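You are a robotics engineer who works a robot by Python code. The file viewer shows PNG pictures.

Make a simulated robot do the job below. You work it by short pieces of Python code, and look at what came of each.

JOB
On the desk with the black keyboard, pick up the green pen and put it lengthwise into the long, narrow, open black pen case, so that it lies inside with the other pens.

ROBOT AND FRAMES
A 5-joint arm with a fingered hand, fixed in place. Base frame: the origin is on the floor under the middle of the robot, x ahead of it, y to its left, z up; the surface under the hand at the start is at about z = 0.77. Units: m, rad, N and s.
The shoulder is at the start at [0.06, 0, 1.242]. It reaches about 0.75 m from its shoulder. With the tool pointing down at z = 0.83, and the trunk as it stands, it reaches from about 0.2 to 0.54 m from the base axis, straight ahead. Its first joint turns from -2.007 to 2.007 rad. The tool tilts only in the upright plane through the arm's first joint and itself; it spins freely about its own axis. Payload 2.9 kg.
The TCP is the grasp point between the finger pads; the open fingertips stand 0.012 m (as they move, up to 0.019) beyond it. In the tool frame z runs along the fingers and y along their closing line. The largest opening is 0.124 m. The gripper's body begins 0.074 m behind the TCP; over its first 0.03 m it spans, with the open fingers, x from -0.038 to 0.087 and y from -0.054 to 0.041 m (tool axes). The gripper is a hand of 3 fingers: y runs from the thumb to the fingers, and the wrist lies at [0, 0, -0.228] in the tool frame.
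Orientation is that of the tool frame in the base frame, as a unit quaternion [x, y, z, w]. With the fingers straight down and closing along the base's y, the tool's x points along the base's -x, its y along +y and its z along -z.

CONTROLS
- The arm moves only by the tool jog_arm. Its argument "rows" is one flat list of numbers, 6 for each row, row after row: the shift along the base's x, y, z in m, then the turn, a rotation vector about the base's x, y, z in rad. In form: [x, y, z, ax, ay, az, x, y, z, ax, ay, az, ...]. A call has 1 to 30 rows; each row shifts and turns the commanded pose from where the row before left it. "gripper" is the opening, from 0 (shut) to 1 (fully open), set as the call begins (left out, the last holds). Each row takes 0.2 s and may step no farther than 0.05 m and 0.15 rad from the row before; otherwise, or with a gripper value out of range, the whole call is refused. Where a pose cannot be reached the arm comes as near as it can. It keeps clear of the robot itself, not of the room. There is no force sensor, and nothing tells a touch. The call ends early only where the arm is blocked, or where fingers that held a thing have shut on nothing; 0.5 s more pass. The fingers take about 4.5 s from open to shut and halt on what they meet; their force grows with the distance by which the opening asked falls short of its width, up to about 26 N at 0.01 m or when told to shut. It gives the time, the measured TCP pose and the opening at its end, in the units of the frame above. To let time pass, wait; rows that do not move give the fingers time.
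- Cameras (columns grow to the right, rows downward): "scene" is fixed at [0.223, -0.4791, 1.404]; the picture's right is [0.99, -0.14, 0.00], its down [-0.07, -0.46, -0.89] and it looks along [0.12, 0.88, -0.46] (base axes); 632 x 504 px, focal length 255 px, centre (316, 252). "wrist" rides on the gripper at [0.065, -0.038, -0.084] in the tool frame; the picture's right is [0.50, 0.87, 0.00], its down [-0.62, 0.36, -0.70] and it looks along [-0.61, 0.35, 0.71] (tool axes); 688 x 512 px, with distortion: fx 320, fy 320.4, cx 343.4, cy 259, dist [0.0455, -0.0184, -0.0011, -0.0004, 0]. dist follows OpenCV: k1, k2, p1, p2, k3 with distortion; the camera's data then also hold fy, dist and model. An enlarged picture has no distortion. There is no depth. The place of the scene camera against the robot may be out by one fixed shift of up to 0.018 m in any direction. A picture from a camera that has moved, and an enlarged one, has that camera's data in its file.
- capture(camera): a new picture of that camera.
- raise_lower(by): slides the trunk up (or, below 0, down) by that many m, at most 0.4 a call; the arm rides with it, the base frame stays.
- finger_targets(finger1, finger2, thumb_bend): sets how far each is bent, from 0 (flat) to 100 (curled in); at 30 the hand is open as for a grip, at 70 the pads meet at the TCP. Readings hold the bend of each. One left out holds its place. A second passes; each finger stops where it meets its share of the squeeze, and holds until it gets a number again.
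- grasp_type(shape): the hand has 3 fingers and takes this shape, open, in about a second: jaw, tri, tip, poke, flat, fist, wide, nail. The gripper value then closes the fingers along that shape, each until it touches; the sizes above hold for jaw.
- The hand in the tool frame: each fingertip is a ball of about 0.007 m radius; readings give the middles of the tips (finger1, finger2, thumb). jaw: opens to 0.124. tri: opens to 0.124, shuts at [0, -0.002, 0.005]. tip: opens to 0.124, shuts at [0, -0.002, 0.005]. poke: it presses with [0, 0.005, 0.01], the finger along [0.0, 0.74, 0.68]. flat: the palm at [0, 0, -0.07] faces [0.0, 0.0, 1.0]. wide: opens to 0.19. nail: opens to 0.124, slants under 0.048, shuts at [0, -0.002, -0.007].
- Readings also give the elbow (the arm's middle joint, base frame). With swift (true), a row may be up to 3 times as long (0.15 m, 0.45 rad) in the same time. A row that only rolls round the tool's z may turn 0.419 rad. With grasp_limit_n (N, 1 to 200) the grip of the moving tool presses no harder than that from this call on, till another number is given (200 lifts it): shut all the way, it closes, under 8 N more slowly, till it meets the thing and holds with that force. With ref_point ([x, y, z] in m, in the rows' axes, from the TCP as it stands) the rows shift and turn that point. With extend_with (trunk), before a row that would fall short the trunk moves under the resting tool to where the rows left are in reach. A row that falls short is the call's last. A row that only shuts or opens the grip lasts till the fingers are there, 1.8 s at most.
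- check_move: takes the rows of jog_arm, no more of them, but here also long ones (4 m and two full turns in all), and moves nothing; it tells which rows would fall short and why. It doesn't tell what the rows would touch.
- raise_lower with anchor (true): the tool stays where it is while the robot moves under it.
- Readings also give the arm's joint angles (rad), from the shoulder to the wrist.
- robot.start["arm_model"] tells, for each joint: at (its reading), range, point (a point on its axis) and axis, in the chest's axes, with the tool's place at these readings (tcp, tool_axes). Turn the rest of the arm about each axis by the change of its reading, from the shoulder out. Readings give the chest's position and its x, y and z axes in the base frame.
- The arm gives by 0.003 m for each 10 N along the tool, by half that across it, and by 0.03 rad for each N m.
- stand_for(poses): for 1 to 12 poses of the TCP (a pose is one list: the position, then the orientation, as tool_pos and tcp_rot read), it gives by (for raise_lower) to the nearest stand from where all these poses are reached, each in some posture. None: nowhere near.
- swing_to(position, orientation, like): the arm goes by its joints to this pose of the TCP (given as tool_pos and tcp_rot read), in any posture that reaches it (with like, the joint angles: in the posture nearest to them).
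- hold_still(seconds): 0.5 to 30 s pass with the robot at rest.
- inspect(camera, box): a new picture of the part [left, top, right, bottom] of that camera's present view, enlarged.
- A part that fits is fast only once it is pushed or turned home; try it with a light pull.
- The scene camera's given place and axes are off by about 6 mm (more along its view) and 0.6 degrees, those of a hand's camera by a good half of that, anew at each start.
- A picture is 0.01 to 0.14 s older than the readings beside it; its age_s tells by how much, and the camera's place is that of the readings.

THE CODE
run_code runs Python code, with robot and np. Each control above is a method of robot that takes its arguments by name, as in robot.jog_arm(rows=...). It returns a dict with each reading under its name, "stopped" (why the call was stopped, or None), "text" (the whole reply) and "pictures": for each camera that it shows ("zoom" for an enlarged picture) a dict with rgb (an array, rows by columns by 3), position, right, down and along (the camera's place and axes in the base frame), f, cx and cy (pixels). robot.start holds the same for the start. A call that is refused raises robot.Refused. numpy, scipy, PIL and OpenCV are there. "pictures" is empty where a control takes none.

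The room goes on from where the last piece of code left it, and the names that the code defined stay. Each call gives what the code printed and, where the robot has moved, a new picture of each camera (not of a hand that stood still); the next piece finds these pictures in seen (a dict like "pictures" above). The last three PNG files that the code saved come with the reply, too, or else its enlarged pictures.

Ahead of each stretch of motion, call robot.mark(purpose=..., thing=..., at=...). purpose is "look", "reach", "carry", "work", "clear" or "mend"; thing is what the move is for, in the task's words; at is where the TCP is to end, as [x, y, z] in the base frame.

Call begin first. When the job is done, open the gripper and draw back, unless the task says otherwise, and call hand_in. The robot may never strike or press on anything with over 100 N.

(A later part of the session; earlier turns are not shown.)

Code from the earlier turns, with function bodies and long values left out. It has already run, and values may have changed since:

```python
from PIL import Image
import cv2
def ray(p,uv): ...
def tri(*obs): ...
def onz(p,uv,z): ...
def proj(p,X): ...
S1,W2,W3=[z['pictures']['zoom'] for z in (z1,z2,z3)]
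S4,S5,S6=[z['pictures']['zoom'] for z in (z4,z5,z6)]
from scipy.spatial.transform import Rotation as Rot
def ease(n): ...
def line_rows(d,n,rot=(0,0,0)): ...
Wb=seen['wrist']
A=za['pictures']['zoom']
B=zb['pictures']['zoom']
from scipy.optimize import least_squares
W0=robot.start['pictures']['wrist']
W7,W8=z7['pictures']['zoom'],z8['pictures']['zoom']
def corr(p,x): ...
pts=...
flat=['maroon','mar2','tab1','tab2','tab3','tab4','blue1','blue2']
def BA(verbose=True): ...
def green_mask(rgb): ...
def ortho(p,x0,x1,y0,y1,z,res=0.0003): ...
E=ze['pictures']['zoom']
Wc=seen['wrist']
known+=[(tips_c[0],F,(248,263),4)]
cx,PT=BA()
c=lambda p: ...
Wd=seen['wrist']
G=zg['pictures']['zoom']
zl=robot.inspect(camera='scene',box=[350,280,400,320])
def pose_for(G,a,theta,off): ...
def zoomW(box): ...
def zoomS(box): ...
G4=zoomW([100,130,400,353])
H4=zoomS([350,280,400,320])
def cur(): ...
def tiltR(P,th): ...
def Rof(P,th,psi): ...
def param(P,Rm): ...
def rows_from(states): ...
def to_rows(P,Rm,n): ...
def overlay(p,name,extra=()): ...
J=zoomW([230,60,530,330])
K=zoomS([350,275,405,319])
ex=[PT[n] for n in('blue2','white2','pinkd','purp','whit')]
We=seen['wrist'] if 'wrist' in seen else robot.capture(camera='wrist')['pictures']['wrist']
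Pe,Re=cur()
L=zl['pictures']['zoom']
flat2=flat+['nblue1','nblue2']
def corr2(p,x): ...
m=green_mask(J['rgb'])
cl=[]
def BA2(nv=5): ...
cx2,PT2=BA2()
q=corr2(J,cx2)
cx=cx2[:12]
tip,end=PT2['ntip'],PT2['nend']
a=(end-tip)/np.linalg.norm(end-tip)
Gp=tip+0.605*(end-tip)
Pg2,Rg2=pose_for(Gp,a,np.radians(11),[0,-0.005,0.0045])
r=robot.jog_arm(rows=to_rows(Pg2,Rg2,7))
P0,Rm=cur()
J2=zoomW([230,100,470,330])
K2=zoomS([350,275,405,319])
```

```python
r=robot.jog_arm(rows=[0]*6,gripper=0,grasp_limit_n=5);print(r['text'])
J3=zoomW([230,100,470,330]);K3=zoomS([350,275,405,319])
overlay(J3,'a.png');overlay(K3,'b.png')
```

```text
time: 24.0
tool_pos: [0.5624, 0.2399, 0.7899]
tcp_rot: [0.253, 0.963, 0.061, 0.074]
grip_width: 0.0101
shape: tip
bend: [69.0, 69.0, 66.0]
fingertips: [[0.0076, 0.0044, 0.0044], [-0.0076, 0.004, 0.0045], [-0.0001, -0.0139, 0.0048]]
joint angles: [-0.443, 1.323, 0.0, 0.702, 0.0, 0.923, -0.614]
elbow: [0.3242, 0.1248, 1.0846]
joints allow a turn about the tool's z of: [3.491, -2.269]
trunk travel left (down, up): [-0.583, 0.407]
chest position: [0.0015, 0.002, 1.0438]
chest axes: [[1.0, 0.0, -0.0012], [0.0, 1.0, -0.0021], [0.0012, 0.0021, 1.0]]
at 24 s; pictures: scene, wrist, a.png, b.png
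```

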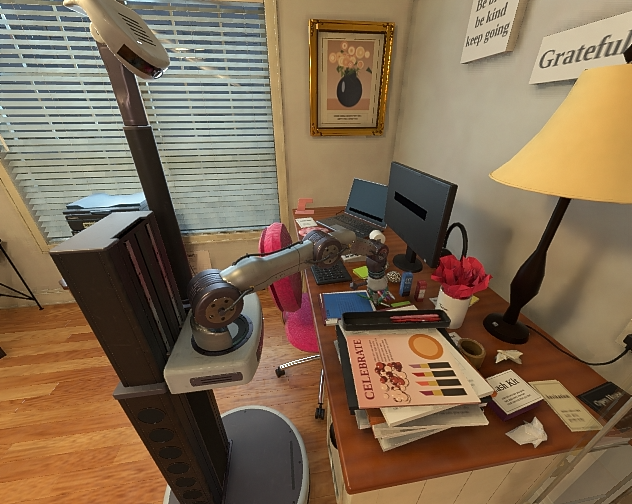

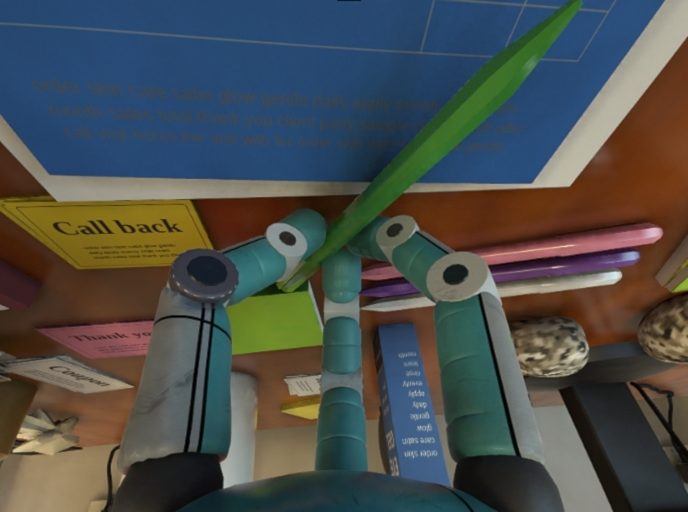

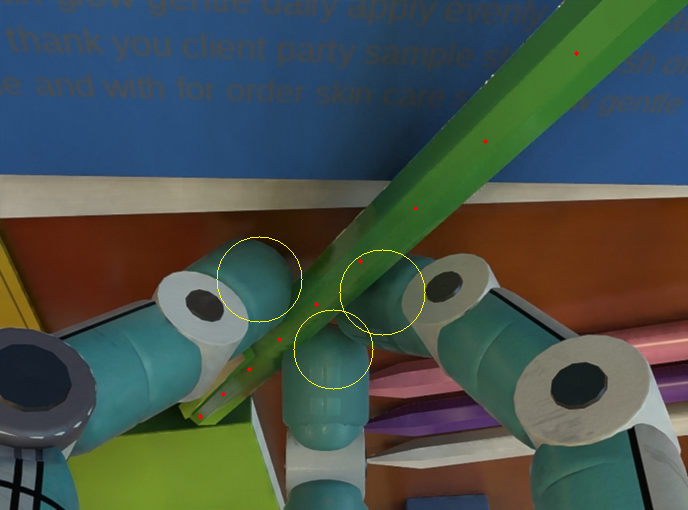

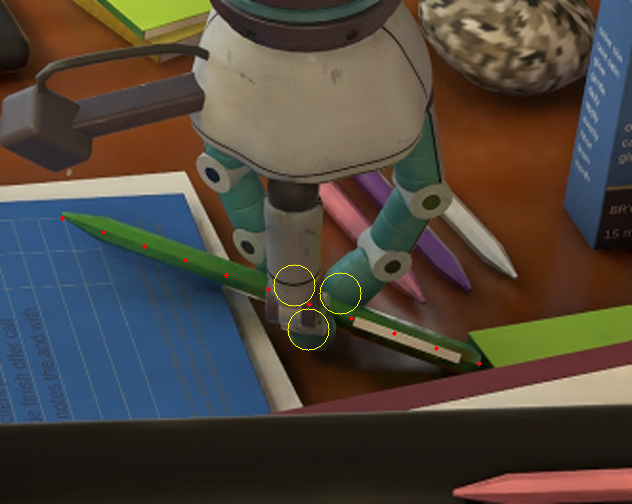

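```python
def pen_line(p):
    m=green_mask(p['rgb']);out=[]
    for v in (20,60,100,140,180,220):
        uu=np.where(m[v,250:])[0]+250
        out.append((v,int(uu.min()),int(uu.max())) if len(uu) else None)
    return out
J4=zoomW([230,100,470,330]);print(pen_line(J3));print(pen_line(J4))
robot.mark(purpose='carry',thing='green pen',at=[0.475,0.03,0.915])
P0,Rm=cur();th,psi=param(P0,Rm)
st=[np.r_[P0+np.array([-0.15*h,-0.05*h,h]),th,psi] for h in (0,0.005,0.013,0.021,0.027)]
r=robot.jog_arm(rows=rows_from(st));print(r['text'])
J5=zoomW([230,100,470,330]);K5=zoomS([350,270,405,314]);print(pen_line(J5))
```

```text
[(20, 547, 668), (60, 509, 622), (100, 470, 578), (140, 432, 532), (180, 394, 488), (220, 355, 442)]
[(20, 547, 668), (60, 509, 623), (100, 470, 578), (140, 432, 532), (180, 394, 487), (220, 355, 442)]
time: 25.3
tool_pos: [0.5581, 0.2381, 0.817]
tcp_rot: [0.253, 0.963, 0.061, 0.074]
grip_width: 0.0096
shape: tip
bend: [69.0, 69.0, 66.0]
fingertips: [[0.0075, 0.0045, 0.0042], [-0.0076, 0.004, 0.0045], [-0.0001, -0.0139, 0.0048]]
joint angles: [-0.443, 1.236, 0.0, 0.782, 0.0, 0.929, -0.614]
elbow: [0.3203, 0.1204, 1.1101]
joints allow a turn about the tool's z of: [3.491, -2.269]
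trunk travel left (down, up): [-0.583, 0.407]
chest position: [0.0015, 0.002, 1.0438]
chest axes: [[1.0, 0.0, -0.0011], [0.0, 1.0, -0.0021], [0.0011, 0.0021, 1.0]]
[(20, 571, 687), (60, 529, 657), (100, 487, 607), (140, 445, 557), (180, 402, 506), (220, 361, 456)]
at 25 s; pictures: scene, wrist, 072_zoom.png, 074_zoom.png, 075_zoom.png
```

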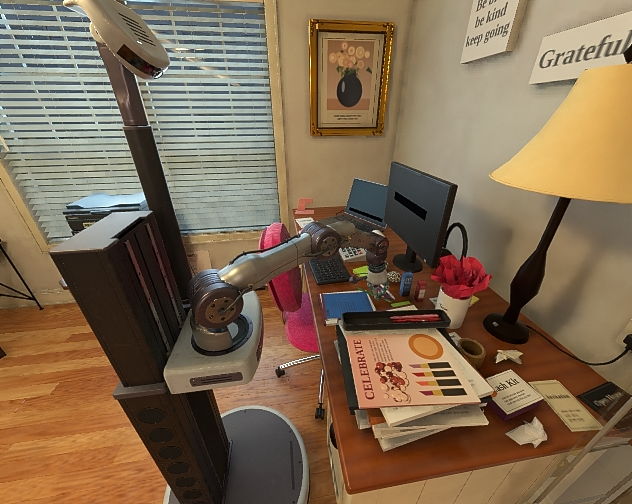

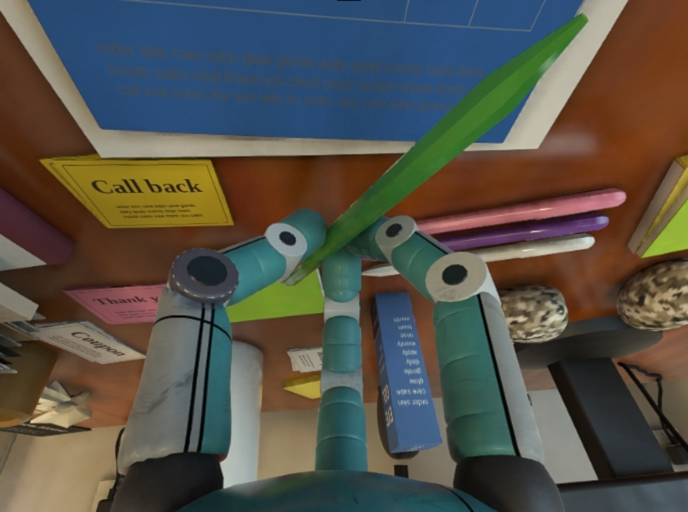

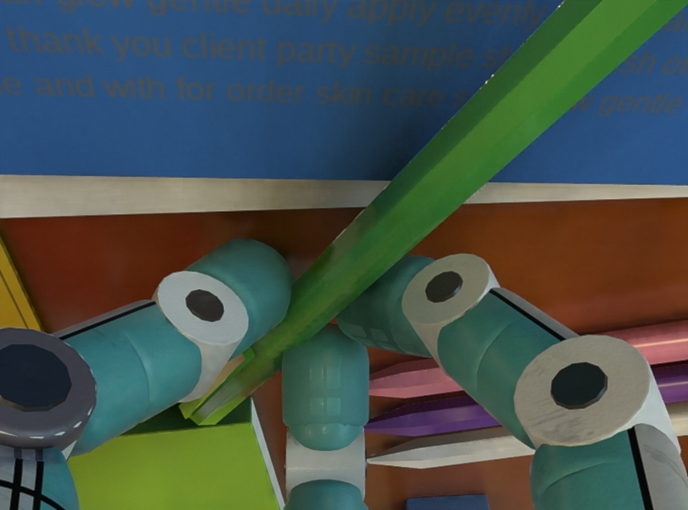

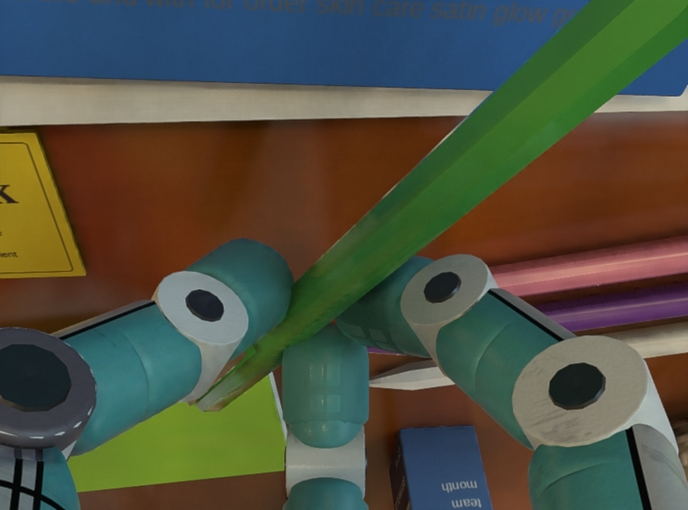

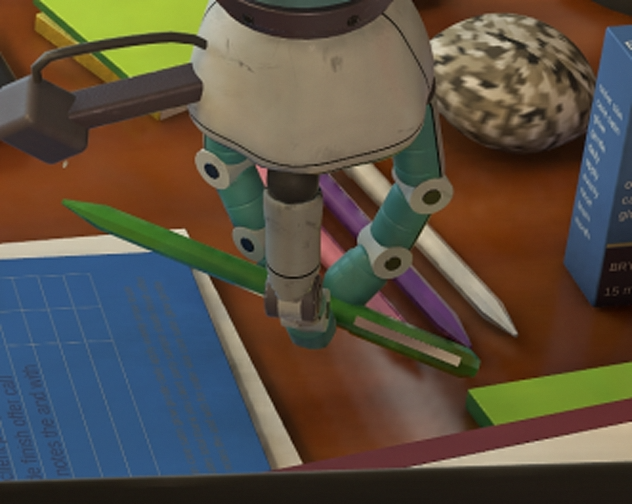

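```python
Wf=seen['wrist'];Wf['_k']='w';P0,Rm=cur();Wf['_R']=Rm
t_,e1=tri((c(Wf),(585,17)),(c(K5),(63,202)));e_,e2=tri((c(J5),(203,405)),(c(K5),(477,366)))
tt,et=Rm.T@(t_-P0),Rm.T@(e_-P0);print(tt,et,e1,e2,np.linalg.norm(tt-et))
at=(et-tt)/np.linalg.norm(et-tt);print(np.degrees(np.arcsin(at[2])),tt-at*tt[0]/at[0])
r=robot.hold_still(seconds=1.0);print(r['time'],r['grip_width'],r['fingertips'])
J6=zoomW([230,100,470,330]);K6=zoomS([350,270,405,314]);print(pen_line(J6))
```

```text
[ 0.07799596 -0.00721574 -0.02936092] [-0.05219842 -0.00413555  0.02209077] [0.0006, 0.0006] [0.0005, 0.0005] 0.1400262118319281
21.55802284991318 [ 1.38777878e-17 -5.37048412e-03  1.46241081e-03]
26.3 0.0094 [[0.0079, 0.0059, 0.0047], [-0.0089, 0.0036, 0.004], [-0.0001, -0.0139, 0.0048]]
[(20, 569, 687), (60, 527, 650), (100, 486, 602), (140, 444, 553), (180, 402, 503), (220, 361, 454)]
at 26 s; pictures: scene, wrist, 078_zoom.png, 079_zoom.png
```

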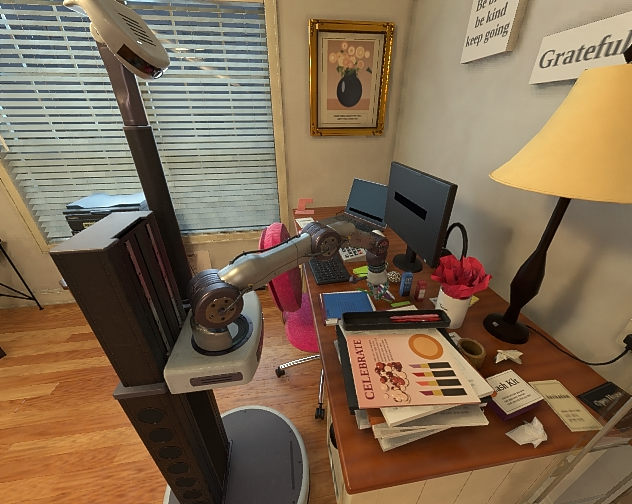

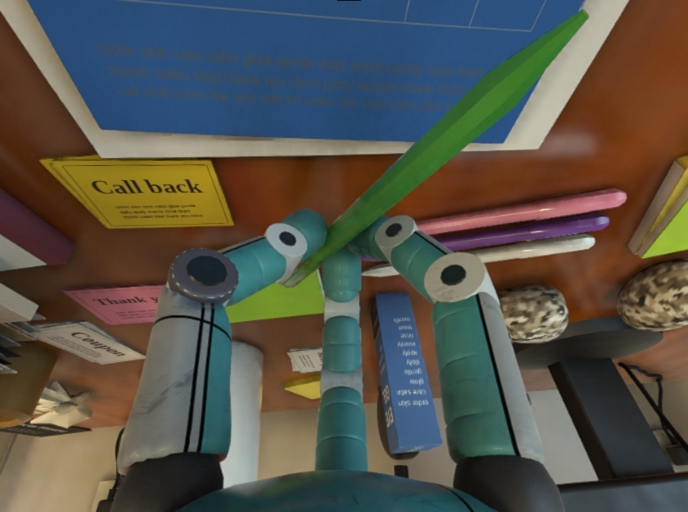

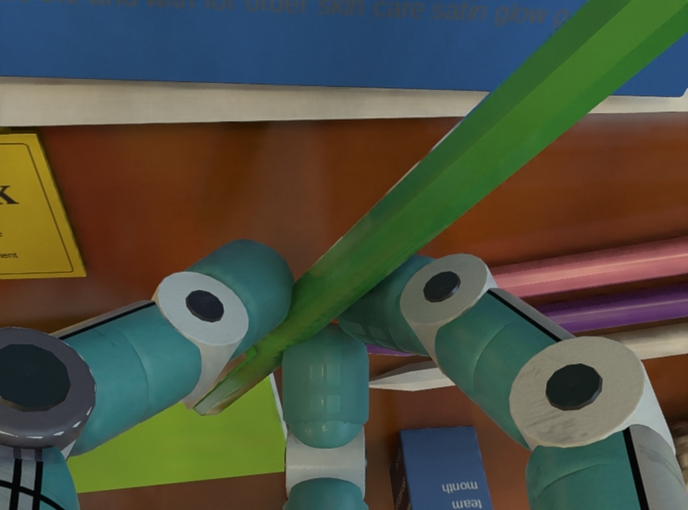

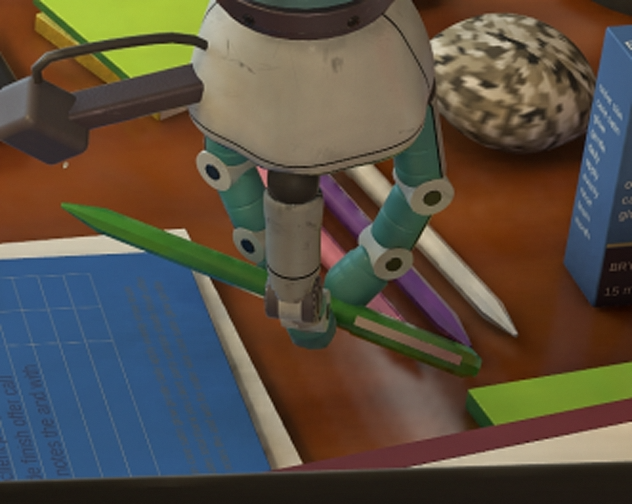

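```python
P0,Rm=cur();th,psi=param(P0,Rm)
Pend=np.array([0.474,0.030,0.95]);psi1=np.radians(-14.5)
c1=P0+[-0.025,0,0.14];c2=Pend+[0,0.07,0.045]
ws=np.r_[0,np.cumsum(ease(20))]
st=[np.r_[(1-w)**3*P0+3*(1-w)**2*w*c1+3*(1-w)*w*w*c2+w**3*Pend,th*(1-w),psi+(psi1-psi)*w] for w in ws]
print(np.array(st)[::2].round(3))
rows=rows_from(st);t=robot.check_move(rows=rows)['text'];print(t)
assert 'every row' in t and all(s[2]>0.935 for s in st if s[1]<0.175)
robot.mark(purpose='carry',thing='green pen',at=[0.474,0.03,0.914])
r=robot.jog_arm(rows=rows);print(r['text'])
K7=zoomS([335,275,425,347]);J7=zoomW([220,130,460,330])
```

```text
[[ 0.558  0.238  0.817  0.192 -0.514]
 [ 0.556  0.238  0.828  0.187 -0.506]
 [ 0.549  0.234  0.857  0.172 -0.487]
 [ 0.538  0.221  0.893  0.151 -0.457]
 [ 0.523  0.196  0.928  0.124 -0.422]
 [ 0.507  0.16   0.953  0.096 -0.383]
 [ 0.492  0.12   0.966  0.068 -0.345]
 [ 0.481  0.083  0.967  0.041 -0.309]
 [ 0.476  0.054  0.961  0.02  -0.28 ]
 [ 0.474  0.036  0.954  0.005 -0.26 ]
 [ 0.474  0.03   0.95   0.    -0.253]]
every row is in reach
fingertips at the last pose, as now bent (base frame): [[0.467, 0.037, 0.946], [0.483, 0.032, 0.946], [0.471, 0.017, 0.946]]
time: 30.8
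tool_pos: [0.4739, 0.0295, 0.9512]
tcp_rot: [0.13, 0.992, 0.0, 0.004]
grip_width: 0.0092
shape: tip
bend: [68.0, 69.0, 66.0]
fingertips: [[0.0079, 0.0059, 0.0047], [-0.0089, 0.0036, 0.004], [-0.0001, -0.0139, 0.0048]]
joint angles: [-0.07, 0.628, 0.0, 1.461, 0.0, 1.045, -1.243]
elbow: [0.2578, 0.0137, 1.2616]
joints allow a turn about the tool's z of: [4.189, -1.745]
trunk travel left (down, up): [-0.583, 0.407]
chest position: [0.001, 0.0015, 1.0448]
chest axes: [[1.0, 0.0, -0.0008], [0.0, 1.0, -0.0012], [0.0008, 0.0012, 1.0]]
at 31 s; pictures: scene, wrist, 083_zoom.png, 084_zoom.png
```

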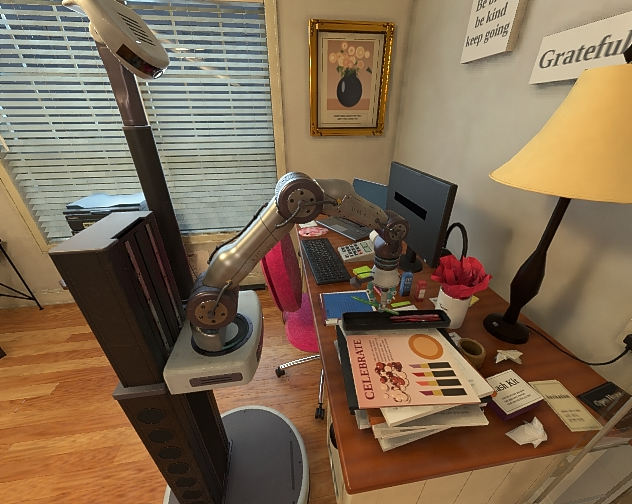

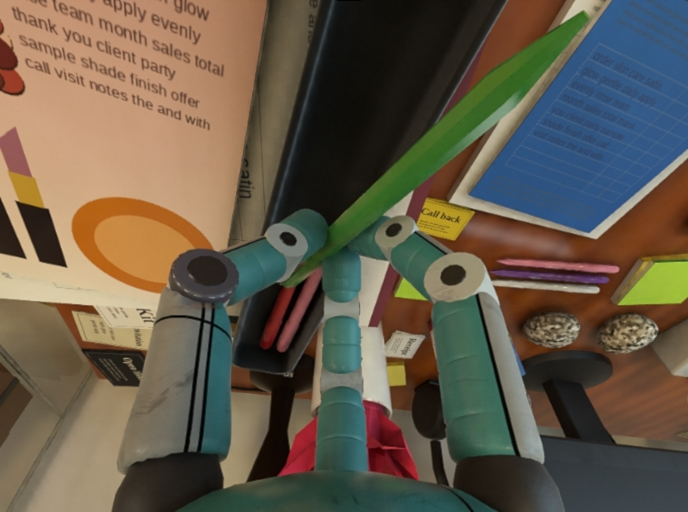

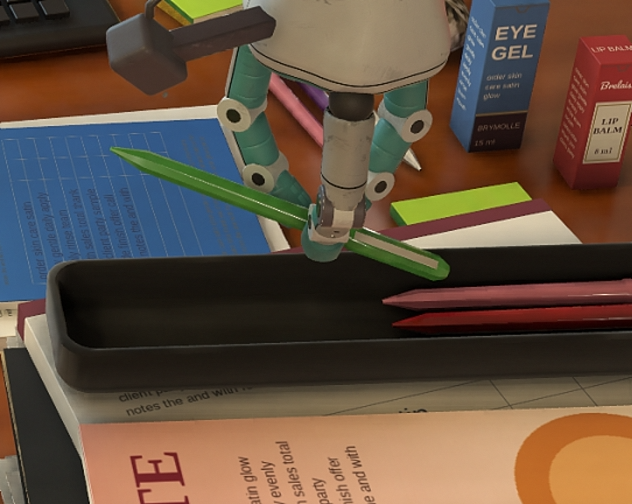

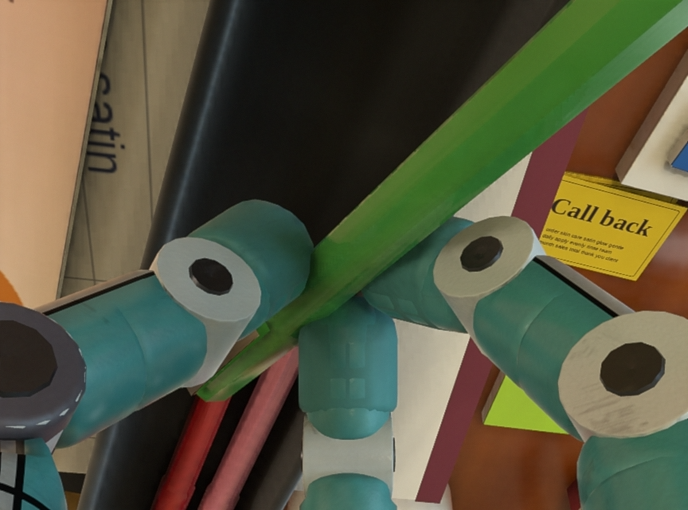

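```python
Wh=seen['wrist'];Wh['_k']='w';P0,Rm=cur();Wh['_R']=Rm
t_,e1=tri((c(Wh),(587,13)),(c(K7),(110,149)));e_,e2=tri((c(J7),(204,394)),(c(K7),(447,271)))
tt,et=Rm.T@(t_-P0),Rm.T@(e_-P0);print(t_,e_,tt,et,e1,e2,np.linalg.norm(tt-et))
print('red end',tri((c(Wh),(266,346)),(c(W8),(270,343)),(c(S5),(430,257))),'pink end',tri((c(Wh),(281,349)),(c(W8),(326,371)),(c(S5),(405,219))))
for n,o in [('near -y',((c(S4),(112,308)),(c(W7),(250,18)))),('near +y',((c(S4),(95,188)),(c(W7),(496,210))))]: print(n,tri(*o))
def grid(p,z,marks=()):
    im,xs,ys=ortho(c(p),0.36,0.69,-0.025,0.075,z,0.0003)
    im=(255*(im/255.)**0.5).astype('uint8')
    for y in np.arange(-0.02,0.071,0.02):
        j=int((0.075-y)/0.0003);cv2.line(im,(0,j),(1100,j),(0,255,255),1);cv2.putText(im,'%.2f'%y,(0,j),0,0.4,(255,255,0))
    for x in np.arange(0.4,0.69,0.05):
        j=int((x-0.36)/0.0003);cv2.line(im,(j,0),(j,500),(0,255,255),1);cv2.putText(im,'%.2f'%x,(j,12),0,0.4,(255,255,0))
    for X in marks: cv2.circle(im,(int((X[0]-0.36)/0.0003),int((0.075-X[1])/0.0003)),5,(255,0,0),-1)
    return im
mk=[t_,e_,PT2['redtip'],PT2['pinktip'],PT2['redend']]
Image.fromarray(np.vstack([grid(p,0.907,mk) for p in (Wh,W3,K7)])).save('o.png')
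```

```text
[0.3957 0.0477 0.9734] [0.5239 0.0121 0.9287] [ 0.08007047 -0.00254109 -0.02283819] [-0.05261509 -0.00395246  0.02291377] [0.0002, 0.0002] [0.0012, 0.0012] 0.14035914647788372
red end (array([0.6528, 0.0085, 0.8928]), [0.0004, 0.0006, 0.0003]) pink end (array([0.6536, 0.022 , 0.8937]), [0.0007, 0.0008, 0.0004])
near -y (array([0.3775, 0.0163, 0.9051]), [0.0001, 0.0001])
near +y (array([0.3816, 0.0575, 0.9086]), [0.0012, 0.0012])
at 31 s; pictures: o.png
```

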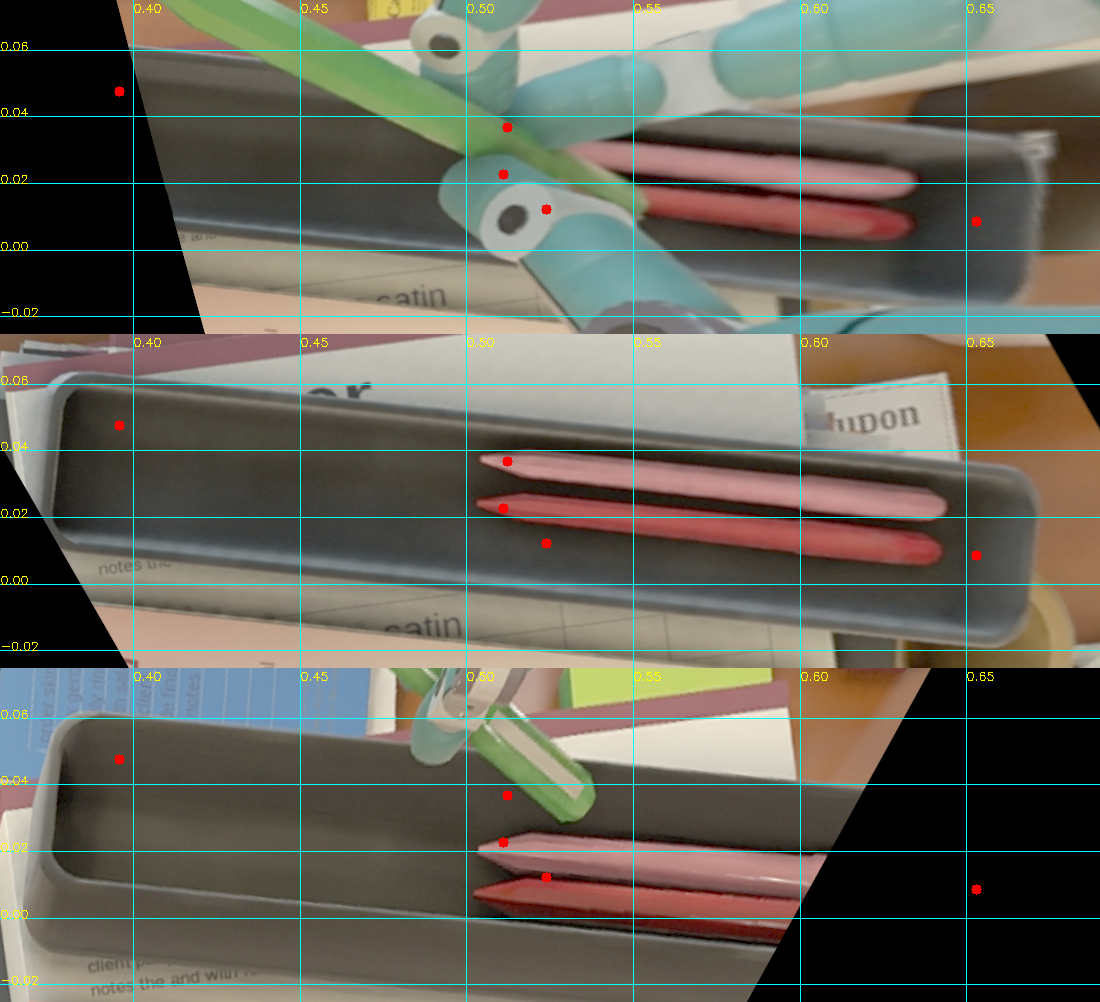

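```python
Pp=np.array([0.4765,0.0260,0.9175]);Rp=Rof(Pp,0.0,np.radians(-11.5))
print(Pp+Rp@tt,Pp+Rp@et)
robot.mark(purpose='carry',thing='green pen',at=list(map(float,Pp)))
r=robot.jog_arm(rows=to_rows(Pp,Rp,7));print(r['text'])
P0,Rm=cur();print(P0+Rm@tt,P0+Rm@et,[(P0+Rm@np.array(f)).round(4) for f in r['fingertips']])
K8=zoomS([335,275,425,347]);J8=zoomW([220,130,460,330])
```

```text
[0.39753036 0.03947341 0.94033819] [0.52727083 0.01163713 0.89458623]
time: 32.7
tool_pos: [0.4762, 0.0254, 0.9171]
tcp_rot: [0.099, 0.995, 0.0, -0.004]
grip_width: 0.0095
shape: tip
bend: [69.0, 69.0, 66.0]
fingertips: [[0.0084, 0.0046, 0.0041], [-0.0089, 0.0036, 0.004], [-0.0001, -0.0139, 0.0048]]
joint angles: [-0.061, 0.695, 0.0, 1.492, 0.0, 0.96, -1.312]
elbow: [0.2726, 0.0138, 1.2494]
joints allow a turn about the tool's z of: [4.189, -1.571]
trunk travel left (down, up): [-0.583, 0.407]
chest position: [0.001, 0.0015, 1.0448]
chest axes: [[1.0, 0.0, -0.0009], [0.0, 1.0, -0.0012], [0.0009, 0.0012, 1.0]]
[0.397383   0.03866781 0.94057693] [0.52682066 0.01117584 0.89377121] [array([0.4688, 0.0316, 0.9131]), array([0.4856, 0.0272, 0.913 ]), array([0.4735, 0.0118, 0.9123])]
at 33 s; pictures: scene, wrist, 087_zoom.png, 088_zoom.png
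```

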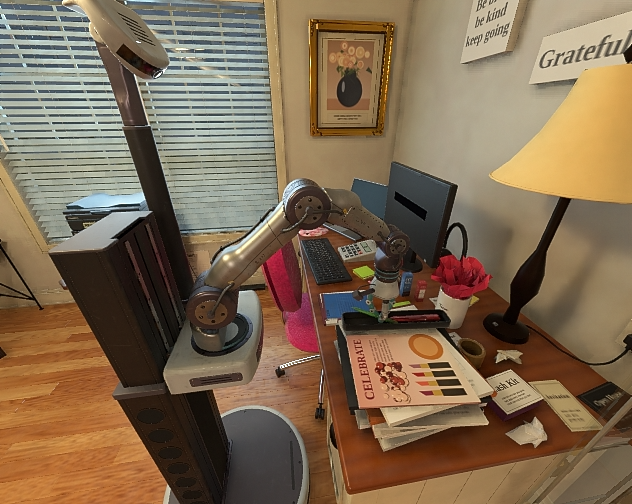

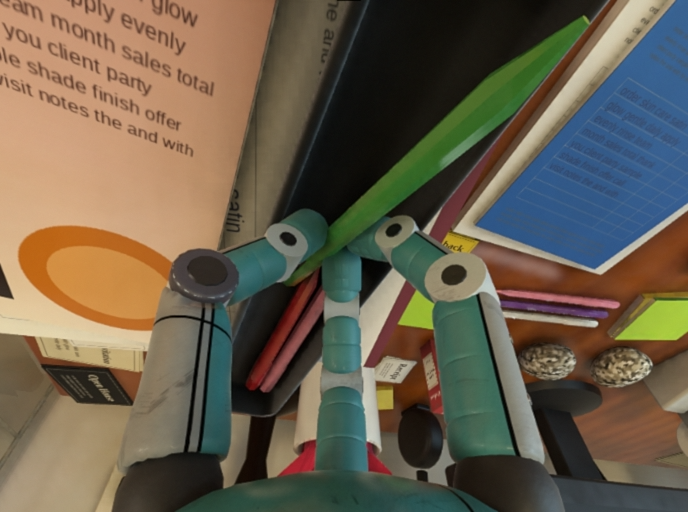

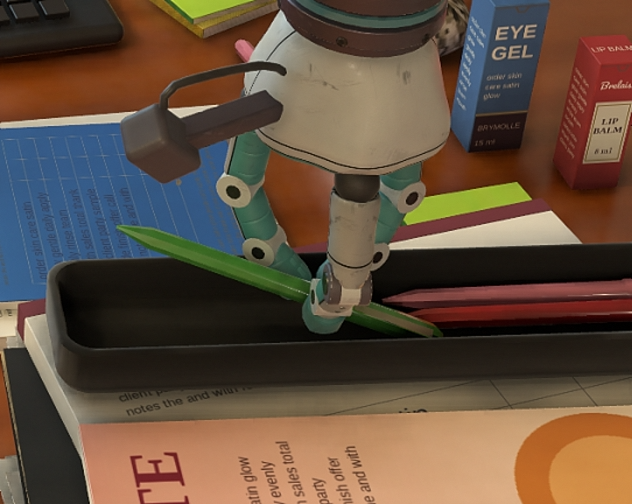

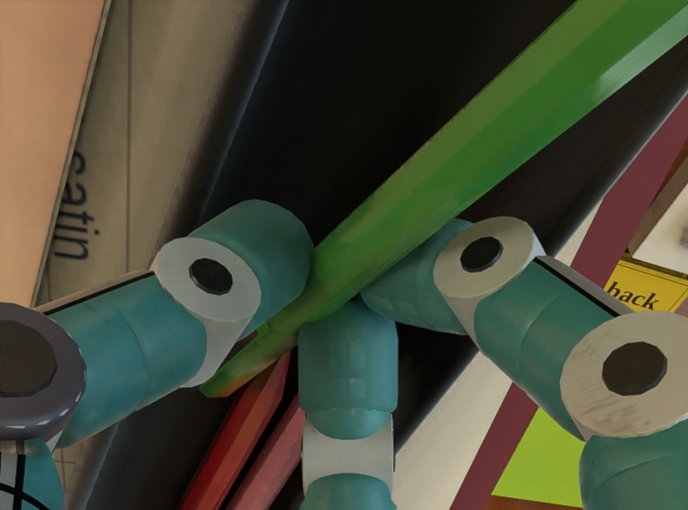

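```python
robot.mark(purpose='clear',thing='green pen',at=[0.476,0.026,0.917])
r=robot.jog_arm(rows=[0]*6,gripper=0.19);print(r['text'])
K9=zoomS([335,275,425,347]);J9=zoomW([200,0,560,330])
```

```text
time: 33.8
tool_pos: [0.4763, 0.0254, 0.9172]
tcp_rot: [0.099, 0.995, 0.0, -0.004]
grip_width: 0.0252
shape: tip
bend: [62.0, 63.0, 62.0]
fingertips: [[0.0152, 0.0095, 0.0049], [-0.0156, 0.0089, 0.0052], [-0.0002, -0.0194, 0.005]]
joint angles: [-0.061, 0.693, 0.0, 1.492, 0.0, 0.96, -1.312]
elbow: [0.2726, 0.0138, 1.2494]
joints allow a turn about the tool's z of: [4.189, -1.571]
trunk travel left (down, up): [-0.583, 0.407]
chest position: [0.001, 0.0015, 1.0448]
chest axes: [[1.0, 0.0, -0.0009], [0.0, 1.0, -0.0012], [0.0009, 0.0012, 1.0]]
at 34 s; pictures: scene, wrist, 091_zoom.png, 092_zoom.png
```

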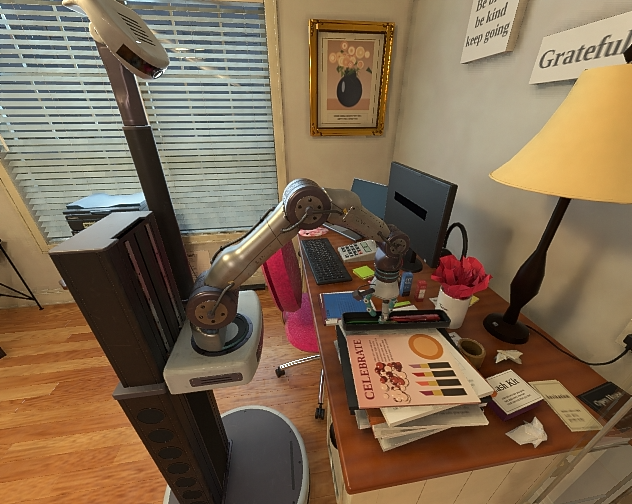

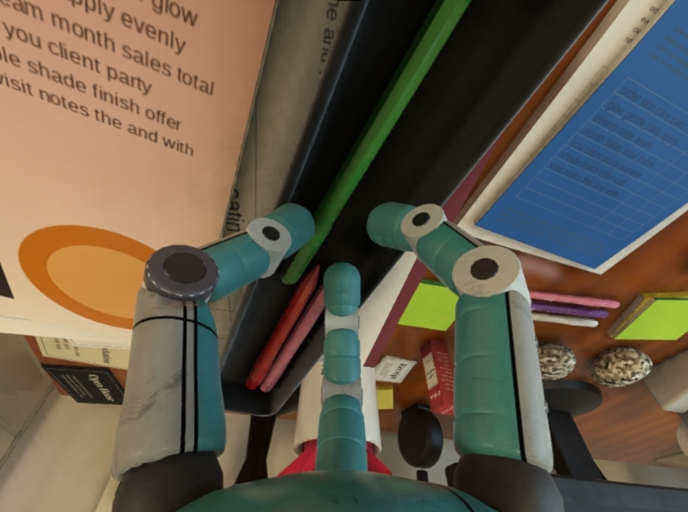

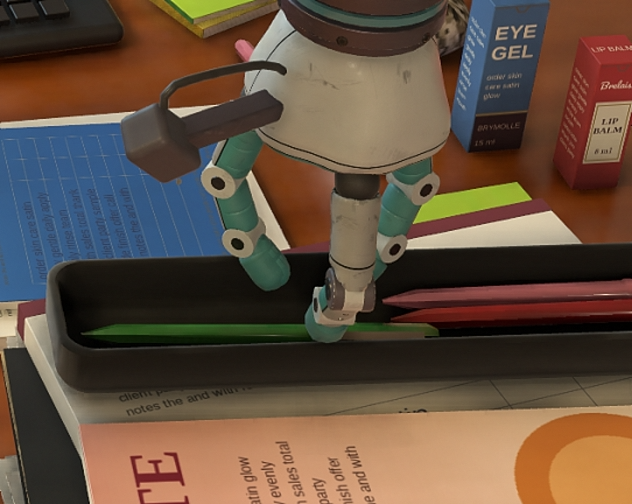

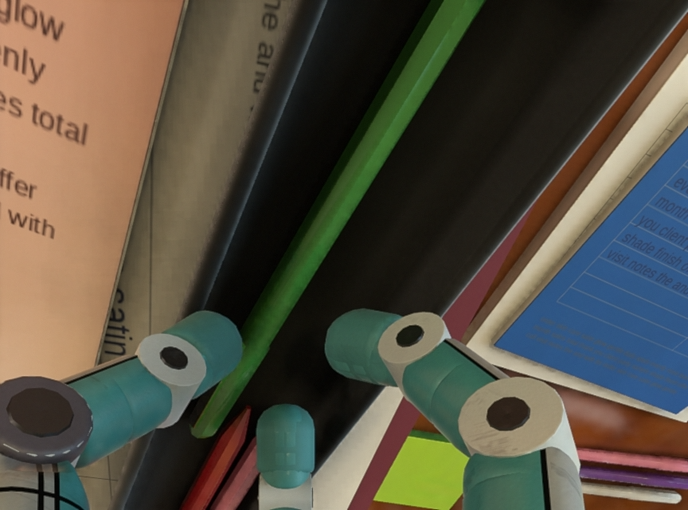

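```python
robot.mark(purpose='clear',thing='pen case',at=[0.43,0.035,1.07])
r=robot.jog_arm(rows=[0,0.001,0.008,0,0,0, 0,0.001,0.016,0,0,0])
r=robot.jog_arm(rows=line_rows([-0.045,0.008,0.13],12),gripper=1.0);print(r['text'])
K10=zoomS([305,270,465,370]);J10=zoomW([160,20,520,290])
d=np.abs(K10['rgb'].astype(int)-S1['rgb']).astype('uint8')
Image.fromarray(np.hstack([K10['rgb'],np.clip(d.astype(int)*3,0,255).astype('uint8')])).save('a.png');Image.fromarray(J10['rgb']).save('b.png')
```

```text
time: 38.3
tool_pos: [0.4314, 0.0363, 1.0706]
tcp_rot: [0.099, 0.995, 0.0, -0.004]
grip_width: 0.1239
shape: tip
bend: [29.0, 30.0, 30.0]
fingertips: [[0.0602, 0.0349, 0.0048], [-0.0595, 0.0338, 0.0054], [-0.0003, -0.0689, 0.0052]]
joint angles: [-0.094, 0.403, 0.0, 1.325, 0.0, 1.417, -1.279]
elbow: [0.206, 0.0163, 1.3021]
joints allow a turn about the tool's z of: [4.189, -1.571]
trunk travel left (down, up): [-0.583, 0.407]
chest position: [0.0007, 0.0014, 1.0448]
chest axes: [[1.0, 0.0, -0.0005], [0.0, 1.0, -0.0012], [0.0005, 0.0012, 1.0]]
at 38 s; pictures: scene, wrist, a.png, b.png
```

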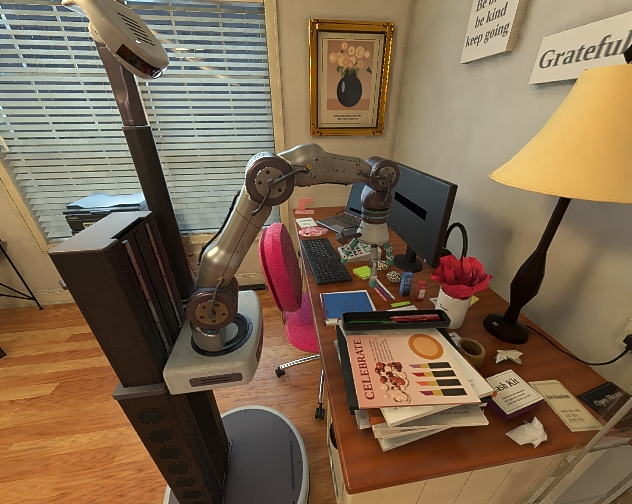

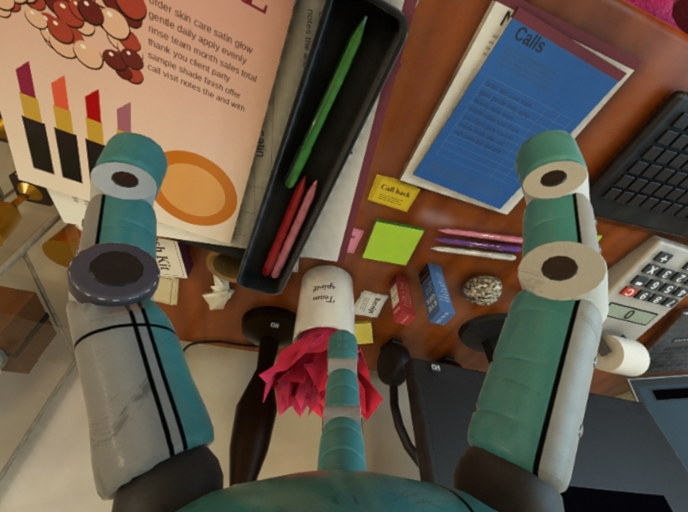

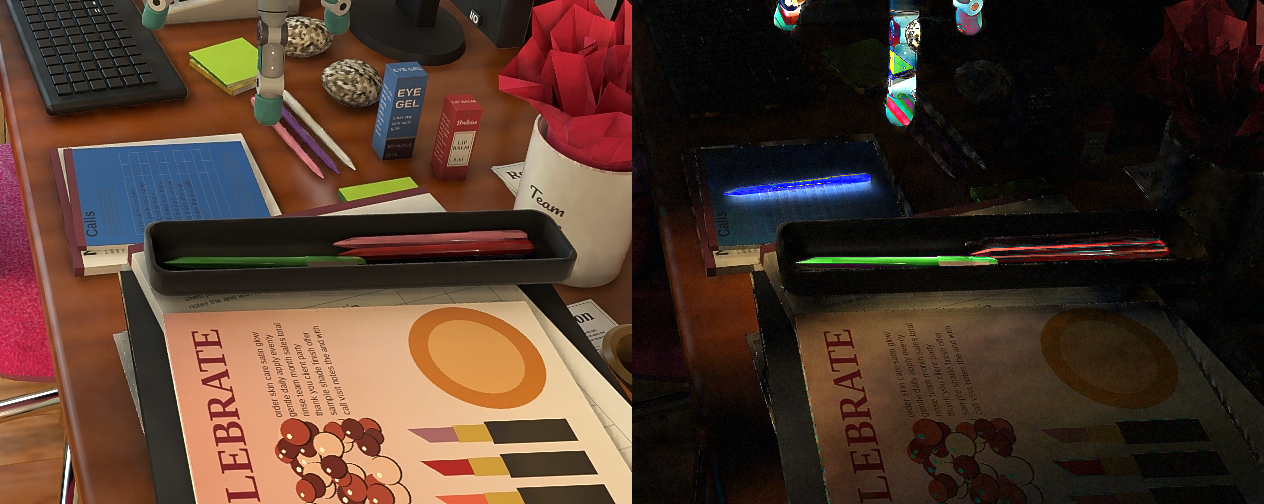

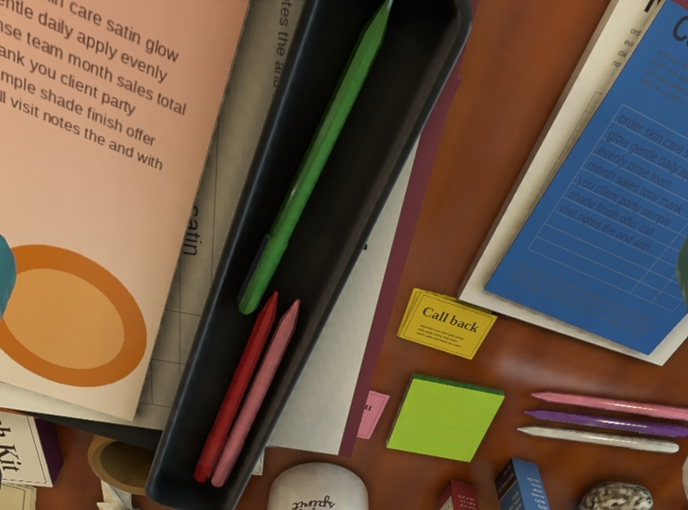

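Request:
hand_in()

```text
Handed in.
```

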